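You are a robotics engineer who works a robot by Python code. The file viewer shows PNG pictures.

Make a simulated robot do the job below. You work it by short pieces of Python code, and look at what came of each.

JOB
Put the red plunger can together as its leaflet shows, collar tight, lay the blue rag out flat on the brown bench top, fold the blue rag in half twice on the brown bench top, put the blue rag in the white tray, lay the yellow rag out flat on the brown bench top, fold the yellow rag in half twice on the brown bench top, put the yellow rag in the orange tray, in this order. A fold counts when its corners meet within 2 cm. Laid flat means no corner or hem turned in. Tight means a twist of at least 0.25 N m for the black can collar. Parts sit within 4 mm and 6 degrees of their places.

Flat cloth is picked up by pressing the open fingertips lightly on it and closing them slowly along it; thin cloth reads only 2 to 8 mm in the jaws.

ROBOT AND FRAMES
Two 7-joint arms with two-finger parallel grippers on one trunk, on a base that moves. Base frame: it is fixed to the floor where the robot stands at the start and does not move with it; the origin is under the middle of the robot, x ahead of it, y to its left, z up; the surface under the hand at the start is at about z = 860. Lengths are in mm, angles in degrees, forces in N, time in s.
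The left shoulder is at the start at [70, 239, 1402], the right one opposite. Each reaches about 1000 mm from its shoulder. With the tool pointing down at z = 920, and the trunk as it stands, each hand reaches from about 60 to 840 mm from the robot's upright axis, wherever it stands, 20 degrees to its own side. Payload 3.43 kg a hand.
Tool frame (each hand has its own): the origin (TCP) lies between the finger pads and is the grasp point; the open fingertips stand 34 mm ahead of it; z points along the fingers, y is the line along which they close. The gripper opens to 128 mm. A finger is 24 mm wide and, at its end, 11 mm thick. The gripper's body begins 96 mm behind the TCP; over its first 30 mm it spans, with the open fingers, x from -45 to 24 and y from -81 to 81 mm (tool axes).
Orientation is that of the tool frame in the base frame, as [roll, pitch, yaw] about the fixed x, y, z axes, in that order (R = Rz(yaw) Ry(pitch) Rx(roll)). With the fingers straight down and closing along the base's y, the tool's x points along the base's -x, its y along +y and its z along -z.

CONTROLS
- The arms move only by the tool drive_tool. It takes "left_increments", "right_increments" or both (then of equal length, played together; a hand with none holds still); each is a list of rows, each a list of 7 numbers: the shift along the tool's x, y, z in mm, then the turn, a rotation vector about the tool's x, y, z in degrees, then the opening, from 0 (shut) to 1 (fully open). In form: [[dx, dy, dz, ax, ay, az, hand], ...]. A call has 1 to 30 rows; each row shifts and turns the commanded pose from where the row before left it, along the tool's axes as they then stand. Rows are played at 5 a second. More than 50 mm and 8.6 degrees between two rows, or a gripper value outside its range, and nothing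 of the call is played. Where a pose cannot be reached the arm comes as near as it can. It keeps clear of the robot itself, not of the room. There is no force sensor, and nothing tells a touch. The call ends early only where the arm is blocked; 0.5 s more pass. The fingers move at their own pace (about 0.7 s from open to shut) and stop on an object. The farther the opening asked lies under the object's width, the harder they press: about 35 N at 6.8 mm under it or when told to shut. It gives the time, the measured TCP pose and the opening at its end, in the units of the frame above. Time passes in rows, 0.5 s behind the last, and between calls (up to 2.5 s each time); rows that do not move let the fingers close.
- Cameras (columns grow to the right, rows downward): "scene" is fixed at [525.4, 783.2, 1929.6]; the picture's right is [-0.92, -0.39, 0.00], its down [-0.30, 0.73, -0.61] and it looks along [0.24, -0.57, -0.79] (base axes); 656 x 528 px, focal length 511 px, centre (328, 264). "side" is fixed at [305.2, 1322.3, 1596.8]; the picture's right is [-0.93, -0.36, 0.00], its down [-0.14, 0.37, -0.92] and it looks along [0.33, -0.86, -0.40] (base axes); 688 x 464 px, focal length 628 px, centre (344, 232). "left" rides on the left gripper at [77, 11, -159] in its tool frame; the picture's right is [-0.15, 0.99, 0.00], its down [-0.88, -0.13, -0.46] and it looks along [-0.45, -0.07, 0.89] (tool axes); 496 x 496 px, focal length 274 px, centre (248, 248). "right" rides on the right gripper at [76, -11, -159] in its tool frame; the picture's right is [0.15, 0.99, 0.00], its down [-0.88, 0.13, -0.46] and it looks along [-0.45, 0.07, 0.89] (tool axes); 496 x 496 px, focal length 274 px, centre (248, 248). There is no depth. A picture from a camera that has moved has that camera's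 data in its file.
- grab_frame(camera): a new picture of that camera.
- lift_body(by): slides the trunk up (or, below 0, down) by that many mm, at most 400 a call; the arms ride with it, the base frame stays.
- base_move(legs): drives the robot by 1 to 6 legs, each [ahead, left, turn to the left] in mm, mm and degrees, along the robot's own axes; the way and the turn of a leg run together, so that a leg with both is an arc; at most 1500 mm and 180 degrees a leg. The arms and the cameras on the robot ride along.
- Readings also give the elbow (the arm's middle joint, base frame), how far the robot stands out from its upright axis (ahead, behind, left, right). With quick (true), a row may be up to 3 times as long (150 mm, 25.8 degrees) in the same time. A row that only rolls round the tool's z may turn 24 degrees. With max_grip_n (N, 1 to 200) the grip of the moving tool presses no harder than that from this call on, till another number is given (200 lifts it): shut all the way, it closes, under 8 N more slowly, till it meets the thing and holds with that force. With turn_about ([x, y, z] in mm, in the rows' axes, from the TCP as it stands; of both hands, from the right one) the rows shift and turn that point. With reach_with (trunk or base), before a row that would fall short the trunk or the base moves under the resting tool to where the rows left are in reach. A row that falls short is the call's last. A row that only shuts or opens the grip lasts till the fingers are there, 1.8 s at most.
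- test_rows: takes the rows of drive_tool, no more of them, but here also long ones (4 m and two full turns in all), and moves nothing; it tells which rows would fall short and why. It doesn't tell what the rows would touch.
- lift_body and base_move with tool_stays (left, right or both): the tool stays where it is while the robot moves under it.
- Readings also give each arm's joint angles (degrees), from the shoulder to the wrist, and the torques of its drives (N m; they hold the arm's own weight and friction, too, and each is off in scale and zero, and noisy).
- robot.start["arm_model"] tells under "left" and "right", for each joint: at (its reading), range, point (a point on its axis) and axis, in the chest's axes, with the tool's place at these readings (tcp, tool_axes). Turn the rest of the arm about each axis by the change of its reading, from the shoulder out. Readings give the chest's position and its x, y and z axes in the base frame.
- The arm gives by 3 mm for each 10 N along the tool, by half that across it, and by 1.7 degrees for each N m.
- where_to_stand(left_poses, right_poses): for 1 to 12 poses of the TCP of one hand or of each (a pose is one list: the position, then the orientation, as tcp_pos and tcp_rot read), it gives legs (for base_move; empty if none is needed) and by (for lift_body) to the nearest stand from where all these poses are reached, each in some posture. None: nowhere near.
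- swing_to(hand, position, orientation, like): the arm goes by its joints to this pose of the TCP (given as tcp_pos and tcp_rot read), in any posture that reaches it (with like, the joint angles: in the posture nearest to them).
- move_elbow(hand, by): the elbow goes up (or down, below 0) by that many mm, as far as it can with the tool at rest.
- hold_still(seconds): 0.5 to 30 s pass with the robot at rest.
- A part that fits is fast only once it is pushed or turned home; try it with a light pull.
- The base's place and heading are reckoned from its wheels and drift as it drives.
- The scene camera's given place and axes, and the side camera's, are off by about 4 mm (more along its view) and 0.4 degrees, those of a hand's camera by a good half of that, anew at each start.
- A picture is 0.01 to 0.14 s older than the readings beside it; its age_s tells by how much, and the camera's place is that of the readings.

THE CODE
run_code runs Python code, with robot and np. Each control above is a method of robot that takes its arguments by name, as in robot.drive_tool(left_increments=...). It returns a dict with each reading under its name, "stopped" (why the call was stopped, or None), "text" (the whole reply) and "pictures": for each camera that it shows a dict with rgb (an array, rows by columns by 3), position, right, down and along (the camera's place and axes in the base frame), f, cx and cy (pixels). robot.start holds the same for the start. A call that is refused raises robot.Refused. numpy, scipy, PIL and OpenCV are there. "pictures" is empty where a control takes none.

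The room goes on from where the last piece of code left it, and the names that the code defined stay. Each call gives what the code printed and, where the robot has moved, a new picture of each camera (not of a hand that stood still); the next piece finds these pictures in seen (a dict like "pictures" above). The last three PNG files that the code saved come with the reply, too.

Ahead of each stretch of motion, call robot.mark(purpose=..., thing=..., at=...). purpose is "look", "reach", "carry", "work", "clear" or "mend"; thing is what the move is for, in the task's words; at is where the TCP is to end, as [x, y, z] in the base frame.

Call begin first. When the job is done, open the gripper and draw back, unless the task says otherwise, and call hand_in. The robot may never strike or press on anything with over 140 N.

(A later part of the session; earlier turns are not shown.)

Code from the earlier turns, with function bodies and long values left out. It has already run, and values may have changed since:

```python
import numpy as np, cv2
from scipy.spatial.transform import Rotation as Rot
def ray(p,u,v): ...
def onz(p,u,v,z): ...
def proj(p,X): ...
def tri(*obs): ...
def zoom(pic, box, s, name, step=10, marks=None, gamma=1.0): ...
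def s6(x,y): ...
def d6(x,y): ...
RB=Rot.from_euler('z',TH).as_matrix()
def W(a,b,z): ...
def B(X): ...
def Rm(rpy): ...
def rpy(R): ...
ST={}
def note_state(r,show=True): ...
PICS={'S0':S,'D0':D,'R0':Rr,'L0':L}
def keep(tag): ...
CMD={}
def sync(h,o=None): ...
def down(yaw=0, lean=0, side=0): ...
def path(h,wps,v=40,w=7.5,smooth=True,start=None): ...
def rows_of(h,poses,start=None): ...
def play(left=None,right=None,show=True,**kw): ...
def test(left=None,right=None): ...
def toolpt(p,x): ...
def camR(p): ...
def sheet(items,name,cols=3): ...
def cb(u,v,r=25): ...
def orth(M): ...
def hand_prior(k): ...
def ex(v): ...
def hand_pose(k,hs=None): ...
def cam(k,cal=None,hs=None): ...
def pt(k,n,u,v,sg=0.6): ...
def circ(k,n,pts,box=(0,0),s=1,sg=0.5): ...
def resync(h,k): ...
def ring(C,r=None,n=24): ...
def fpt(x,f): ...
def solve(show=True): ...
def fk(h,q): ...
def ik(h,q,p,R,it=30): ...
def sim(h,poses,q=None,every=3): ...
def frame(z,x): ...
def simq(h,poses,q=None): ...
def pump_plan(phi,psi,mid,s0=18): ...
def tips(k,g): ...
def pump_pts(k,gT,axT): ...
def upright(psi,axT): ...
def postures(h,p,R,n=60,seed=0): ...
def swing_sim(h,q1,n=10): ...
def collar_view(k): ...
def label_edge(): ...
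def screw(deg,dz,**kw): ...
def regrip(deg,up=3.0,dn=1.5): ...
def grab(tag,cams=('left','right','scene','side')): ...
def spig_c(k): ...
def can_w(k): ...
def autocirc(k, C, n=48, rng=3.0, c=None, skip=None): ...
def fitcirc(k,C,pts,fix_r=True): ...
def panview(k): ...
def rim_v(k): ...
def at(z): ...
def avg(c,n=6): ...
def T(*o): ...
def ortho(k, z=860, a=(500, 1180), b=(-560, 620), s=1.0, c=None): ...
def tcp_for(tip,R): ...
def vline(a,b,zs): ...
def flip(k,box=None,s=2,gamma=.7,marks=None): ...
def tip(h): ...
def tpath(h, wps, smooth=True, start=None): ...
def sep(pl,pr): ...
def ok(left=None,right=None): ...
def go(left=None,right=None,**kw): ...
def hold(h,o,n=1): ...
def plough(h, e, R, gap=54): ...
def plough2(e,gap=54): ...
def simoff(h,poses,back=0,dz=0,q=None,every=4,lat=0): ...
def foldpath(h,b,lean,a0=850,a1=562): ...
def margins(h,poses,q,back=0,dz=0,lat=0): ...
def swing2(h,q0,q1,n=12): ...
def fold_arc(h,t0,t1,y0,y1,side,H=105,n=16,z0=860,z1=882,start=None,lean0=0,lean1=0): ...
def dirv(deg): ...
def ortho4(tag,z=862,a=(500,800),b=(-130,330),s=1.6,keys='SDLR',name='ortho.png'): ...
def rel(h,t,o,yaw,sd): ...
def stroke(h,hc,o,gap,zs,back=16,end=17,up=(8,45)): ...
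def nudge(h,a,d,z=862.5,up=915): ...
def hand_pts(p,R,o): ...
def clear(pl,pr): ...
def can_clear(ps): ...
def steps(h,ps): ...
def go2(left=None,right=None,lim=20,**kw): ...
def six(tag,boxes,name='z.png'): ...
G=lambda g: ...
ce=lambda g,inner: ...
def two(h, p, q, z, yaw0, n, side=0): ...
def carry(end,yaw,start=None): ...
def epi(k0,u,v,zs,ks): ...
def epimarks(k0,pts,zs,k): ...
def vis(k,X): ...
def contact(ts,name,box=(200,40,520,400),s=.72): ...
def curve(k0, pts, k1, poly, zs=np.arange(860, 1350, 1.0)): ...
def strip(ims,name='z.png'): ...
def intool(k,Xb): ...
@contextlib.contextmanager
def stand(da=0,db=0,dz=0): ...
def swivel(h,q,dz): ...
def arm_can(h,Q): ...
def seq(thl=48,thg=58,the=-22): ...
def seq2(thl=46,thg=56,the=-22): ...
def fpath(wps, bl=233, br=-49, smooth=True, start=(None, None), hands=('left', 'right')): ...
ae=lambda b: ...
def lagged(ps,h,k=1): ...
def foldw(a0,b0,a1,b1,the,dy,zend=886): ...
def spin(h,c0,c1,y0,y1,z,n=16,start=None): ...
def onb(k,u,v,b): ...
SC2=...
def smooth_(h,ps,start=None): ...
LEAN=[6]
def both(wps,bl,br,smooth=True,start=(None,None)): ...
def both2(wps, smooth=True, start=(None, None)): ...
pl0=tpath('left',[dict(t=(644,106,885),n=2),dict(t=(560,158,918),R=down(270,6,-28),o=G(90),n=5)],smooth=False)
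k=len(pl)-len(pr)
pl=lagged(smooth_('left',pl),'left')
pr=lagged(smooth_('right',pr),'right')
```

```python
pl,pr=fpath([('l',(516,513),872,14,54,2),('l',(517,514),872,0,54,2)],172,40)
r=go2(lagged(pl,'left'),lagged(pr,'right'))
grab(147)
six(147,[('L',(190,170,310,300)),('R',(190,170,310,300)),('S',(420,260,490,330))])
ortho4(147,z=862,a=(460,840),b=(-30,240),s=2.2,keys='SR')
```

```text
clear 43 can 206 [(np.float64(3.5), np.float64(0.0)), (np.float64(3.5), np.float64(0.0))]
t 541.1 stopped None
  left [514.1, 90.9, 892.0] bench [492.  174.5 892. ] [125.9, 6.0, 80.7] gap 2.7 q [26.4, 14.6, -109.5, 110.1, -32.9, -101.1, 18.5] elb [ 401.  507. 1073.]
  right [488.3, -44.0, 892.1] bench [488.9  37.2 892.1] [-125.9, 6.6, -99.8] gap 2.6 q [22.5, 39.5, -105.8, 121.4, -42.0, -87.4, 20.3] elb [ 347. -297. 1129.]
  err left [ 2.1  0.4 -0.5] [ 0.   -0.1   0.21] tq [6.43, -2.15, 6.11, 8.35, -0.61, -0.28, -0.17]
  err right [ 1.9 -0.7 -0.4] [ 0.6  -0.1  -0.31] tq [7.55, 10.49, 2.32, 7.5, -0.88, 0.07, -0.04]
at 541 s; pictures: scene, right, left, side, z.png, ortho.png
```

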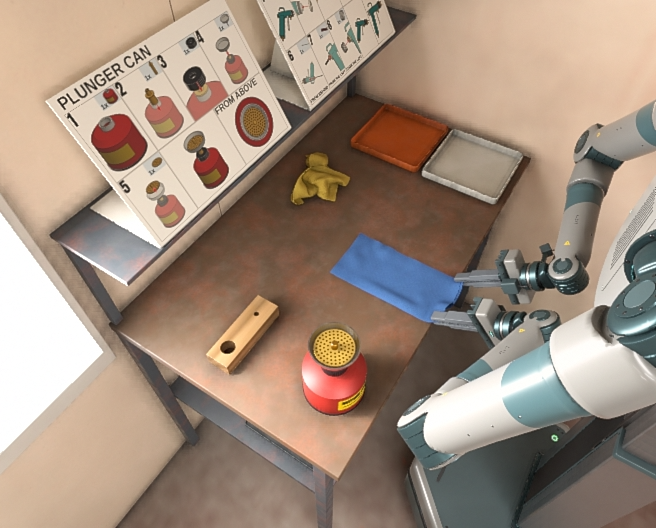

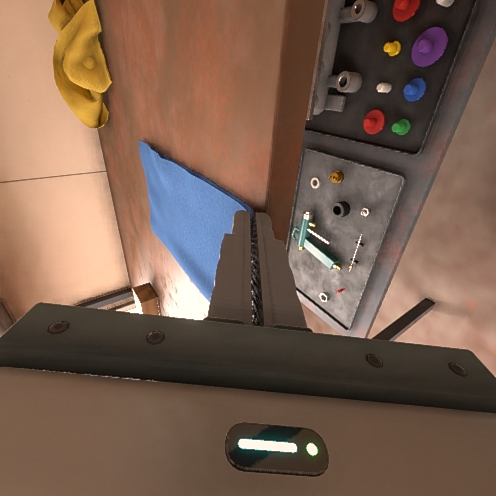

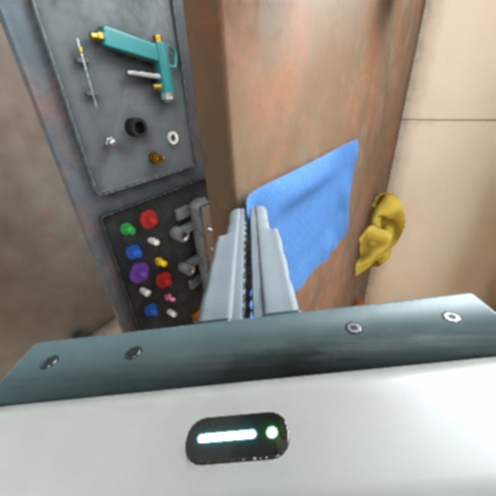

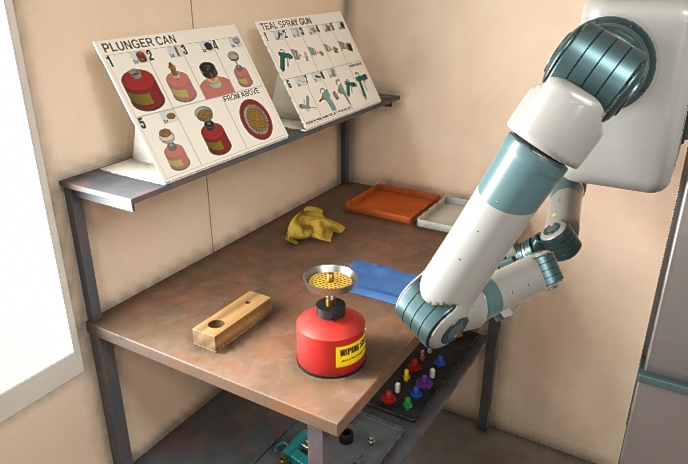

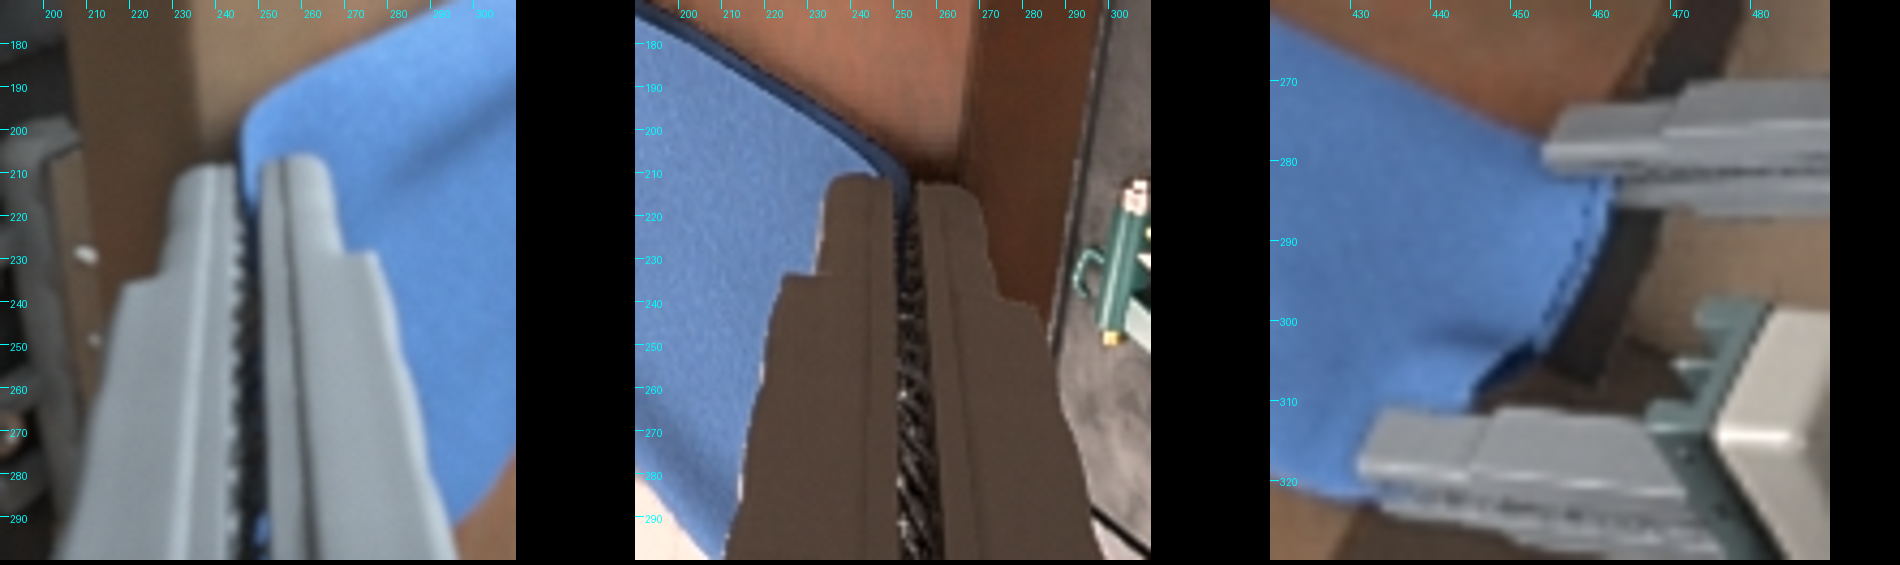

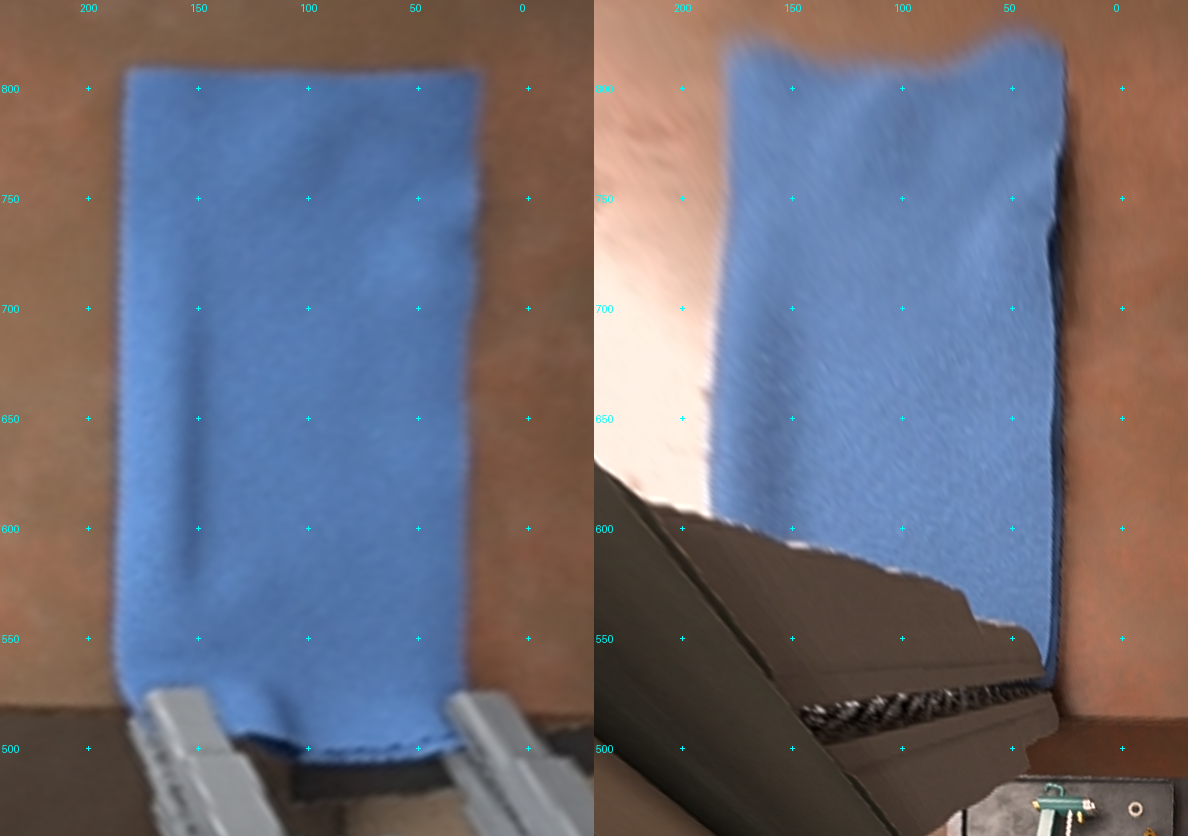

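```python
print(B(tip('left')),B(tip('right')))
for the in(-20,-17,-14,-10):
    W2=foldw((518,514.5),(172.4,39.3),(776,779),(168.4,35.8),the,-1,zend=890)
    pl,pr=both2(W2+[((781,784),(168.4,35.8),879,the,-1,2),((805,808),(168.4,35.8),881,the*.5,-1,3)])
    Q,e,m=simq('left',pl);print(the,e,m,arm_can('left',Q),Q[:,3].min().round())
    if e<1 and Q[:,3].min()>22 and ok(pl,pr): break
THE=the
pl,pr=both2(W2)
robot.mark(purpose='work',thing='blue rag, second fold',at=[float(x) for x in W(790,102,922)])
r=go2(pl,pr)
grab(148)
ortho4(148,z=865,a=(600,850),b=(-20,230),s=3)
six(148,[('L',(130,110,350,330)),('R',(150,110,370,330)),('D',(320,220,440,330))])
```

```text
[517.4 172.  872.6] [514.4  40.  872.6]
-20 0.2724233467961871 [ 94.  13.  39.  17.  96.  15. 106.] 84 19.0
-17 0.29402571083841594 [ 94.  19.  39.  21.  98.  15. 114.] 84 33.0
clear 45 can 122 [(np.float64(26.5), np.float64(6.0)), (np.float64(26.9), np.float64(6.0))]
t 546.2 stopped None
  left [803.7, 38.6, 921.5] bench [786.3 170.7 921.5] [-163.0, 5.9, 79.8] gap 2.7 q [57.0, -1.3, -68.4, 41.7, 67.3, -88.3, -52.8] elb [ 588.  387. 1232.]
  right [785.0, -99.7, 923.7] bench [790.7  31.2 923.7] [163.1, 6.3, -100.5] gap 2.6 q [61.1, 19.8, -82.3, 56.6, 83.4, -82.9, -55.3] elb [ 581. -166. 1260.]
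  err left [ 0.3 -0.9 -0.8] [ 0.1 -0.   0.3] tq [18.85, -2.4, 8.05, 5.95, 0.33, -0.51, -0.06]
  err right [ 1.8 -1.   1.4] [ 0.3  -0.1  -0.01] tq [29.67, 2.9, 7.0, 3.12, 0.16, -0.02, -0.04]
at 546 s; pictures: scene, right, left, side, ortho.png, z.png
```

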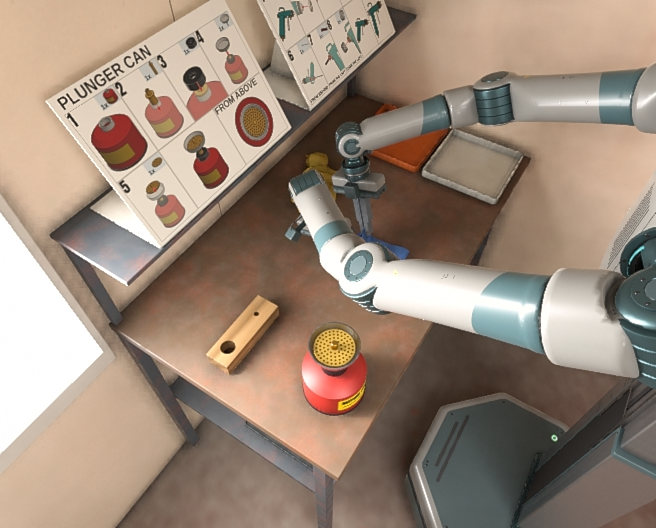

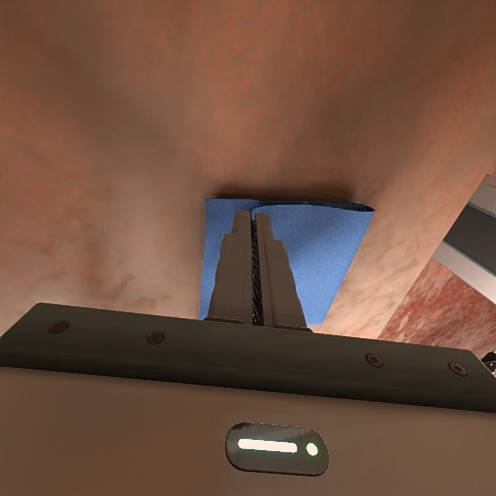

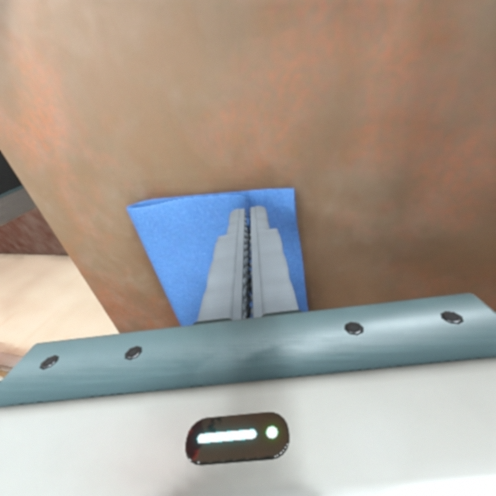

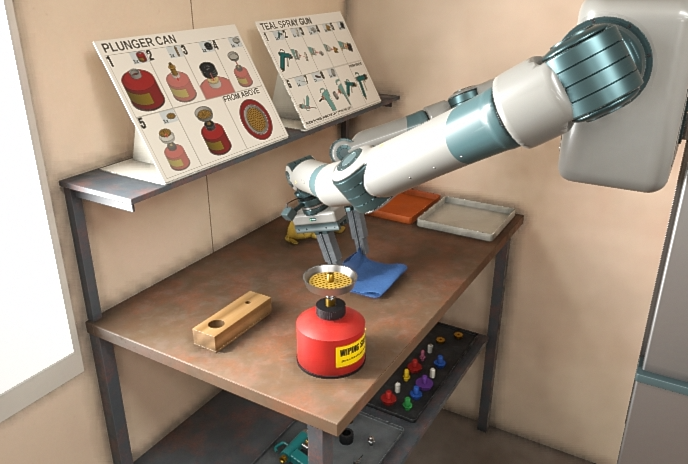

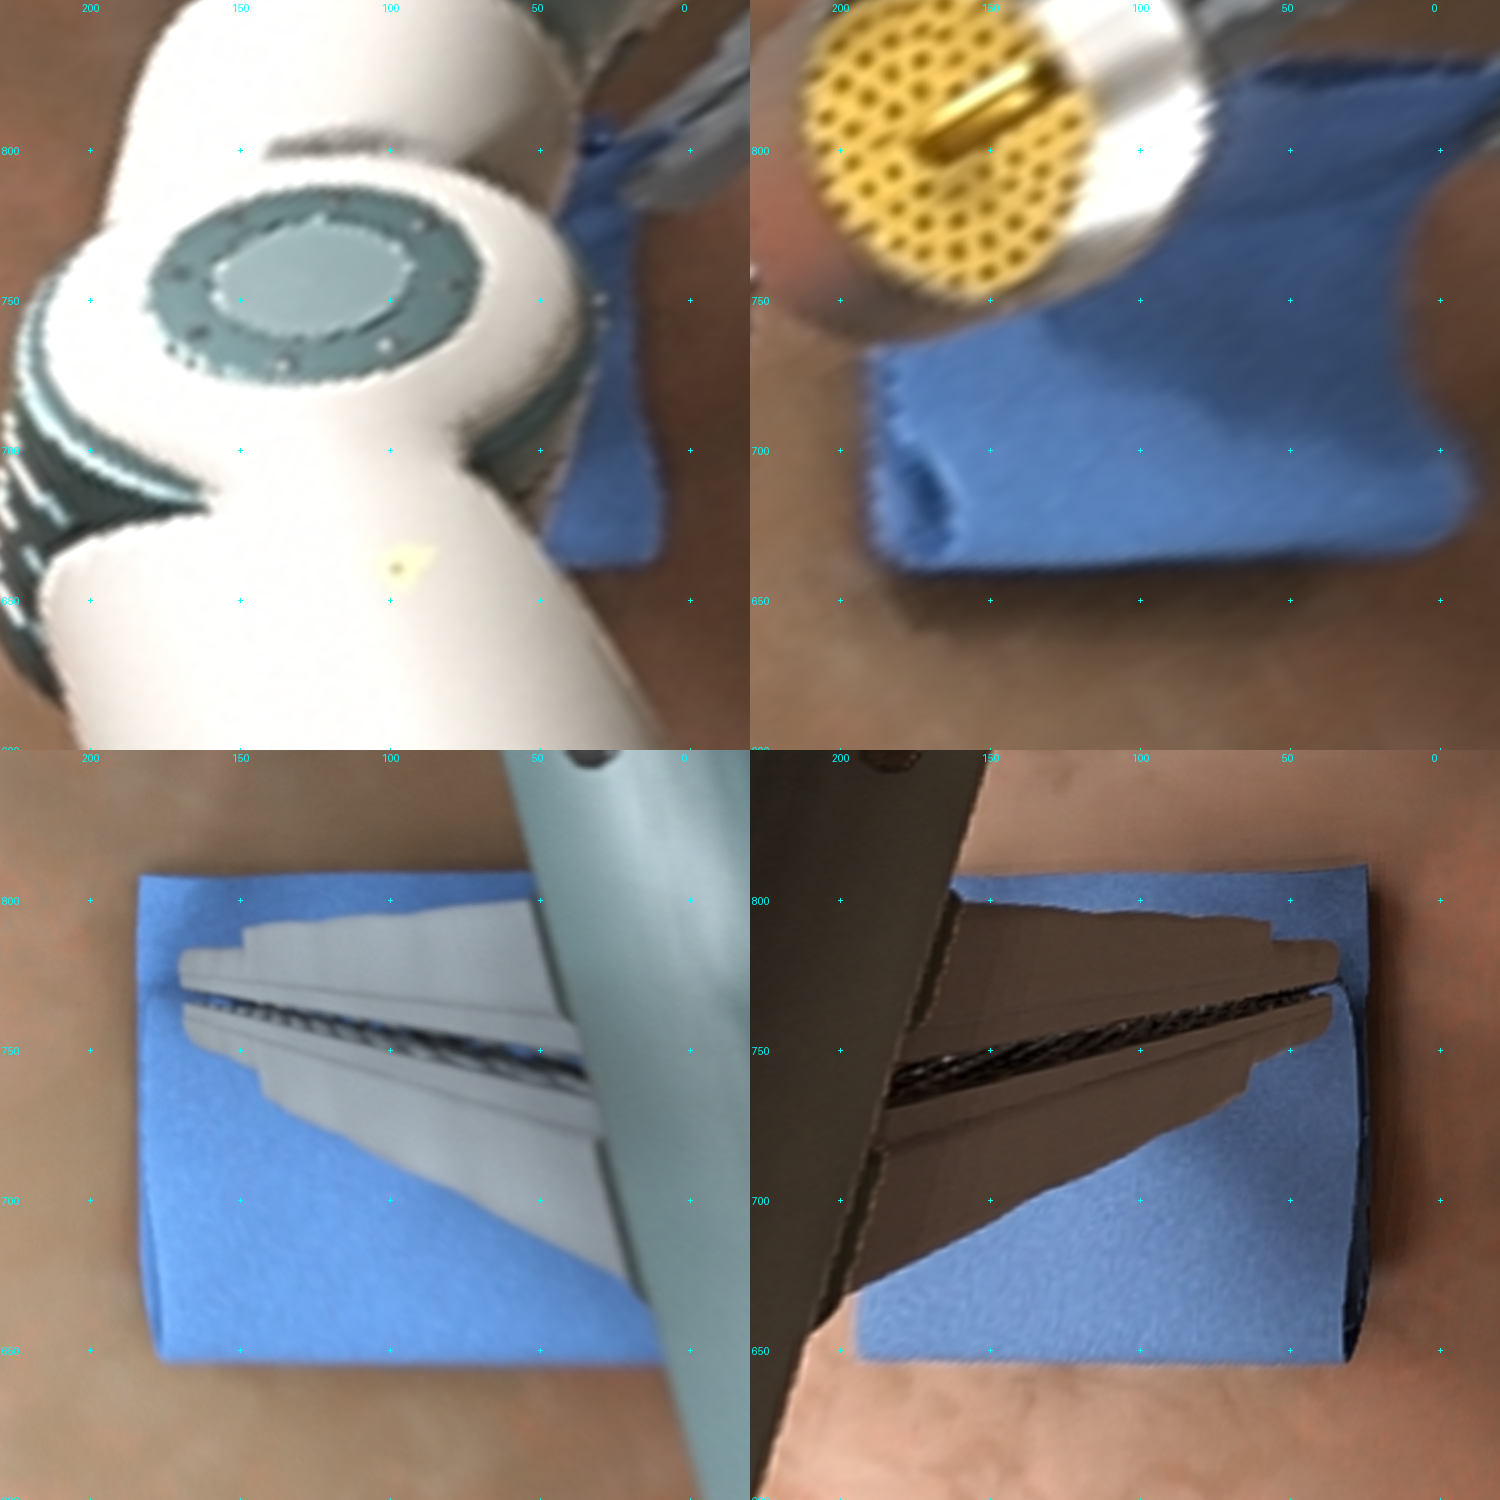

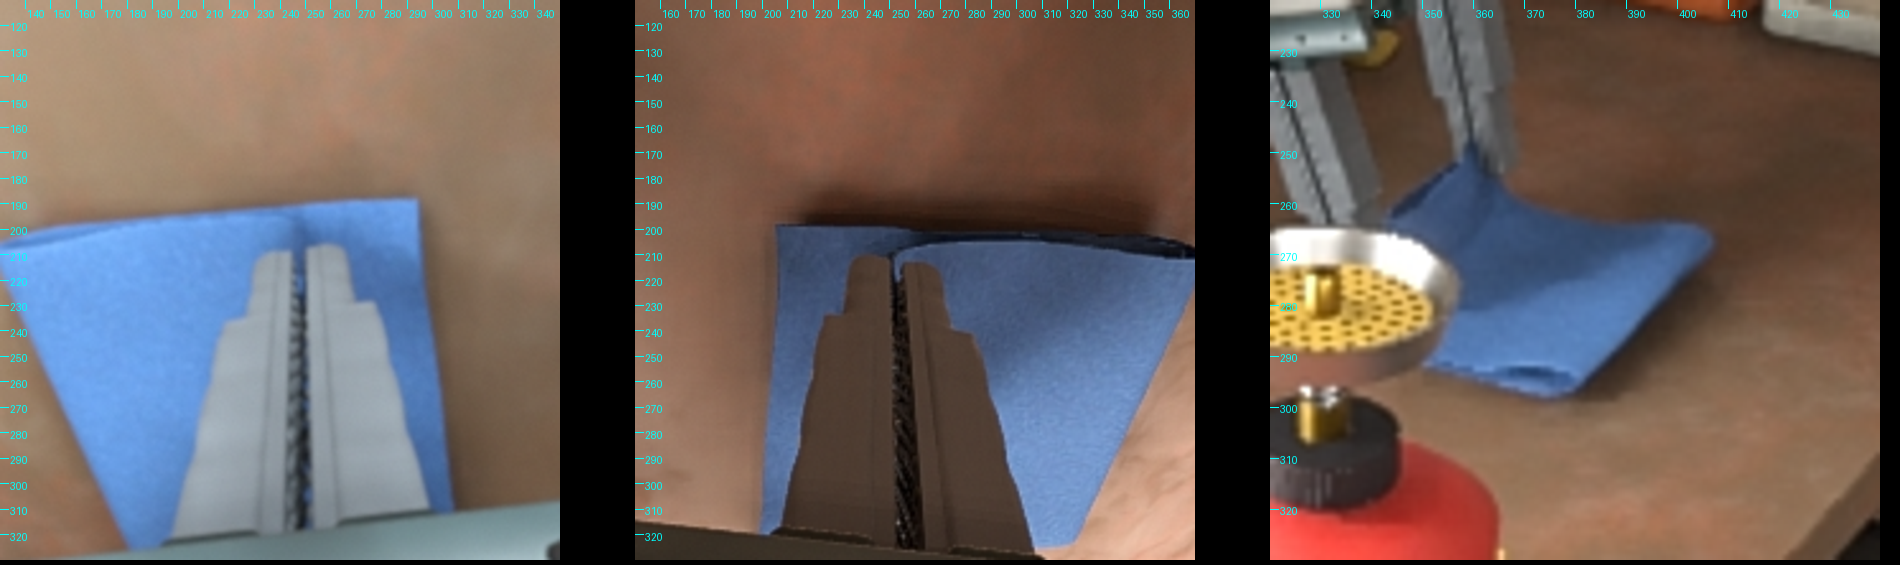

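```python
bb=(168.4,35.8)
pl,pr=both2([((780,782),bb,880,-17,-1,2),((783,785),bb,880,-16,-1,2,G(18)),((805,807),bb,882,-9,-1,3,G(26)),((809,811),bb,897,-5,-1,2),((790,790),(180,28),940,2,-1,3,G(40))])
robot.mark(purpose='clear',thing='blue rag, second fold',at=[float(x) for x in W(790,104,974)])
r=go2(pl,pr)
note_state(robot.hold_still(seconds=0.5),False)
grab(149)
ortho4(149,z=866,a=(600,850),b=(-20,230),s=3)
six(149,[('L',(80,130,330,330)),('R',(180,130,420,330)),('D',(320,220,440,330))])
```

```text
clear 61 can 130 [(np.float64(16.8), np.float64(2.3)), (np.float64(16.9), np.float64(2.3))]
t 550.0 stopped None
  left [808.5, 50.8, 973.5] bench [789.  183.5 973.5] [178.0, 6.0, 79.8] gap 39.8 q [55.7, 11.6, -71.7, 76.3, 56.2, -84.4, -31.4] elb [ 579.  484. 1226.]
  right [783.0, -107.6, 974.8] bench [790.   23.1 974.8] [-178.1, 6.3, -100.4] gap 39.5 q [62.9, 31.8, -84.2, 85.2, 69.5, -73.2, -35.6] elb [ 556. -248. 1285.]
  err left [ 0.2 -0.  -0.3] [ 0.  -0.   0.3] tq [18.42, -1.09, 11.94, 5.51, 0.08, -0.13, -0.19]
  err right [ 1.3 -1.4  1. ] [0.3  0.09 0.11] tq [26.87, 4.8, 8.88, 3.49, -0.06, 0.32, -0.06]
at 550 s; pictures: scene, right, left, side, ortho.png, z.png
```

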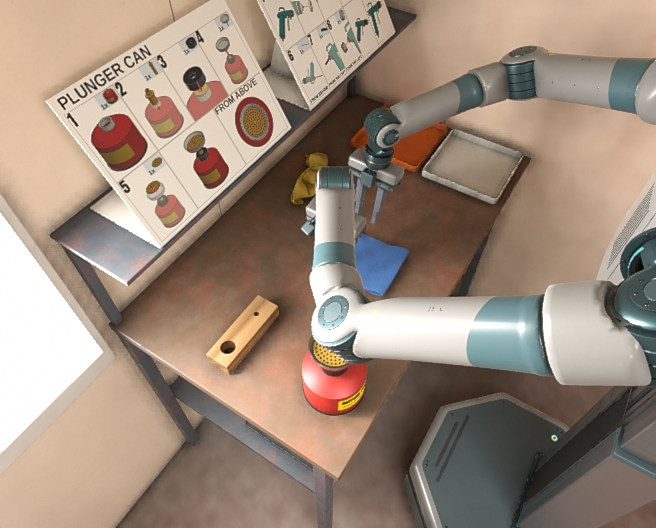

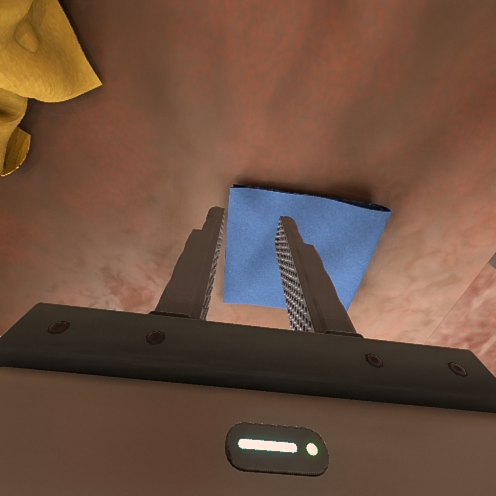

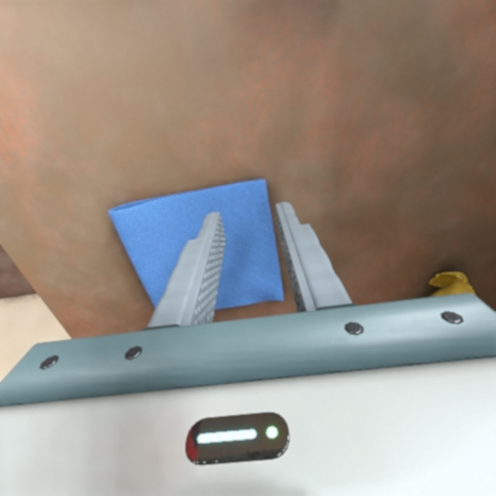

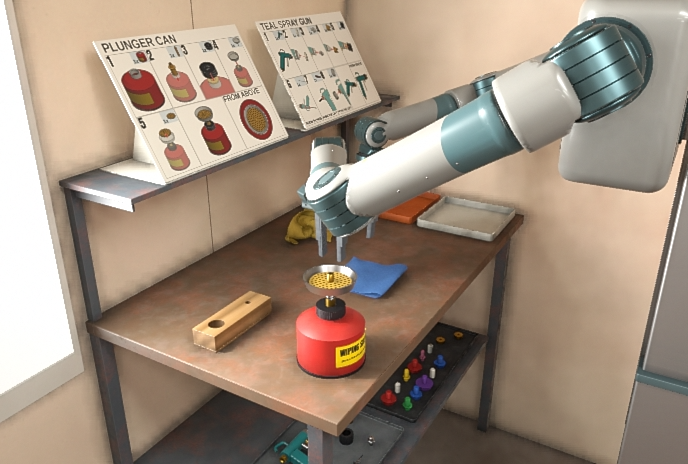

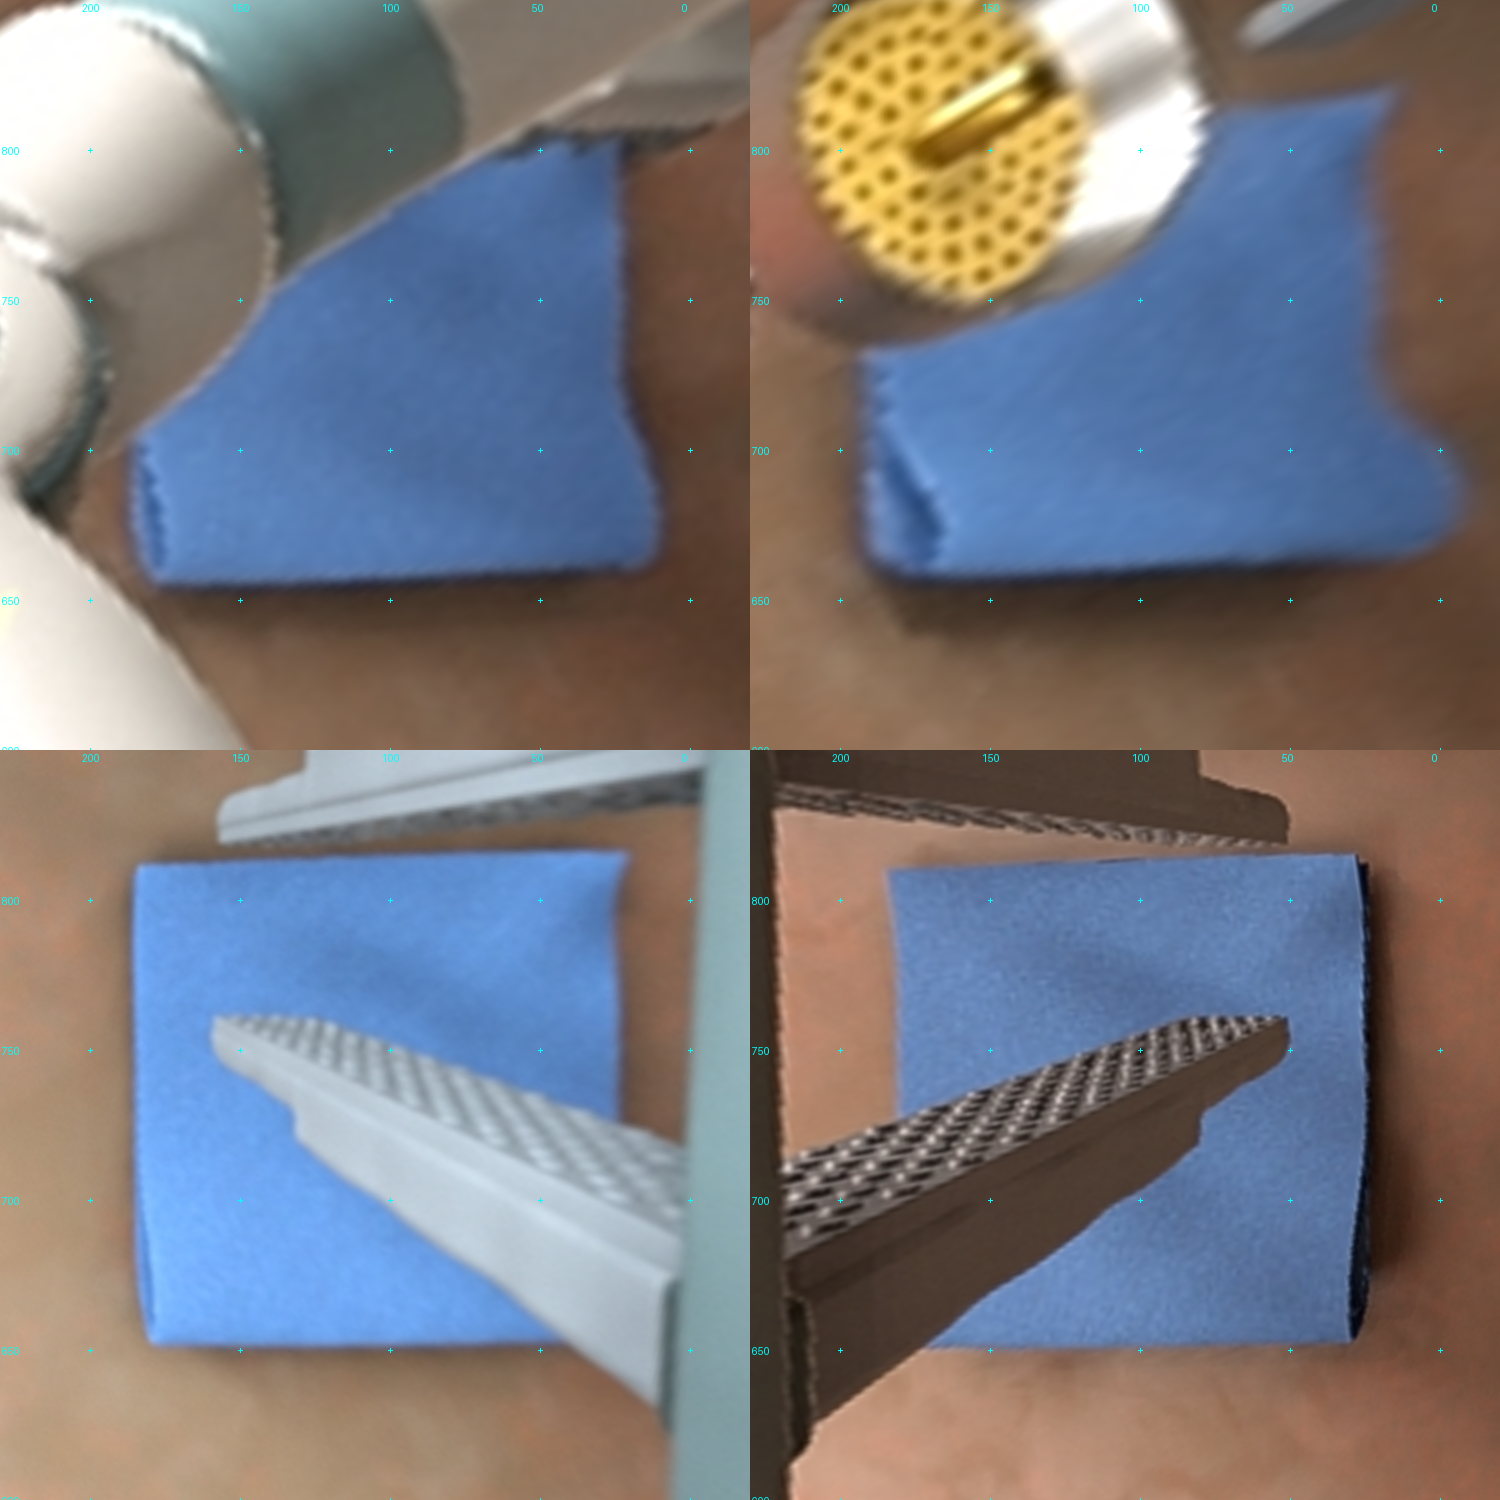

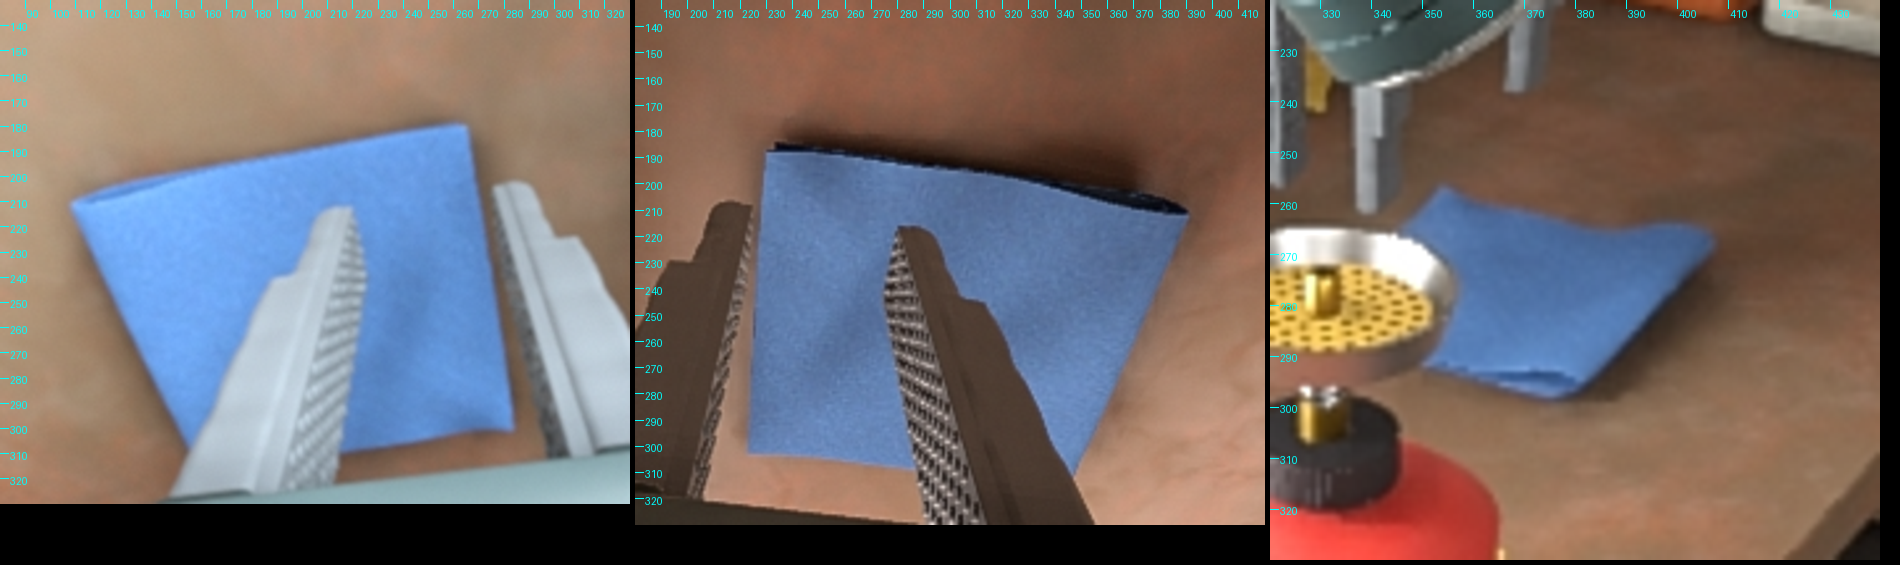

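```python
pl=tpath('left',[dict(t=(770,260,1000),R=down(270,18),n=5),dict(t=(750,290,1080),R=down(270,35),o=G(50),n=5)])
pr1=tpath('right',[dict(t=(775,50,925),R=down(90),o=G(64),n=3),dict(t=(752,104,880),n=4),dict(t=(752,104,862),n=3)])
pr2=tpath('right',[dict(t=(745,102,862),n=2),dict(t=(592,62,862),R=down(88),n=9),dict(t=(583,60,862),n=2)],start=pr1[-1])
print(ok(pl,pr1+pr2),clear(pl,pr1+pr2))
for h,p in(('left',pl),('right',pr1+pr2)):
    Q,e,m=simq(h,p);print('  ',h,round(e,1),m,arm_can(h,Q),Q[-1].round())
robot.mark(purpose='reach',thing='blue rag, folded',at=[float(x) for x in W(752,104,896)])
r=go2(pl,pr1)
robot.mark(purpose='carry',thing='blue rag, to the bench edge',at=[float(x) for x in W(583,60,896)])
ez=ST['right_tcp_pos'][2]-CMD['right'][0][2];print('press',ez)
assert 1.5<ez<7
r=go2(None,pr2)
grab(150)
ortho4(150,z=866,a=(450,700),b=(-60,190),s=3,keys='SDRL')
six(150,[('R',(60,60,460,330)),('D',(380,240,490,330))])
```

```text
True [88, 99, 107, 111, 120, 123, 115, 110, 111, 117, 120, 121, 122, 124, 128, 133, 138, 144, 153, 163, 170, 176, 181, 183, 183]
   left 0.2 [114.  36.  76.  45.  81.  31. 130.] 116 [ 49.  38. -52.  99.  83. -77. -42.]
   right 0.3 [107.  42.  53.  34.  95.  36. 137.] 259 [ 51.  33. -94. 110.  50. -79.  -6.]
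clear 88 can 97 [(np.float64(21.4), np.float64(3.4)), (np.float64(18.5), np.float64(2.1))]
t 553.8 stopped None
  left [791.9, 182.3, 1107.0] bench [ 751.   310.5 1107. ] [180.0, 35.1, 80.4] gap 50.1 q [48.6, 37.6, -51.1, 100.0, 82.9, -77.7, -42.0] elb [ 504.  671. 1236.]
  right [759.9, -20.3, 899.2] bench [752.8 105.4 899.2] [-179.7, 0.2, -99.5] gap 64.4 q [58.9, 20.0, -90.0, 78.9, 62.3, -74.0, -27.6] elb [ 572. -166. 1242.]
  err left [ 1.   1.  -0.9] [-0.1  0.  -0.1] tq [16.0, 7.9, 12.29, 5.73, 0.29, 0.34, -0.06]
  err right [0.8 1.4 3.2] [ 0.2 -0.3 -0. ] tq [24.98, 1.17, 6.66, 2.82, -0.08, 0.32, 0.02]
press 3.2000000000000455
clear 121 can 105 [(np.float64(17.6), np.float64(0.2))]
t 557.0 stopped None
  left [791.1, 181.4, 1106.9] bench [ 750.3  309.5 1106.9] [180.0, 35.1, 80.4] gap 50.1 q [48.5, 37.5, -51.2, 99.9, 82.8, -77.6, -42.1] elb [ 502.  670. 1235.]
  right [587.7, -34.9, 897.7] bench [585.4  62.6 897.7] [-179.9, 0.4, -101.2] gap 63.8 q [51.4, 33.5, -94.1, 110.6, 49.9, -78.6, -6.3] elb [ 509. -260. 1220.]
  err right [2.4 2.6 1.7] [ 0.4  -0.11  0.3 ] tq [17.52, 5.95, 4.68, 4.46, 0.22, 0.0, 0.11]
at 557 s; pictures: scene, right, left, side, ortho.png, z.png
```

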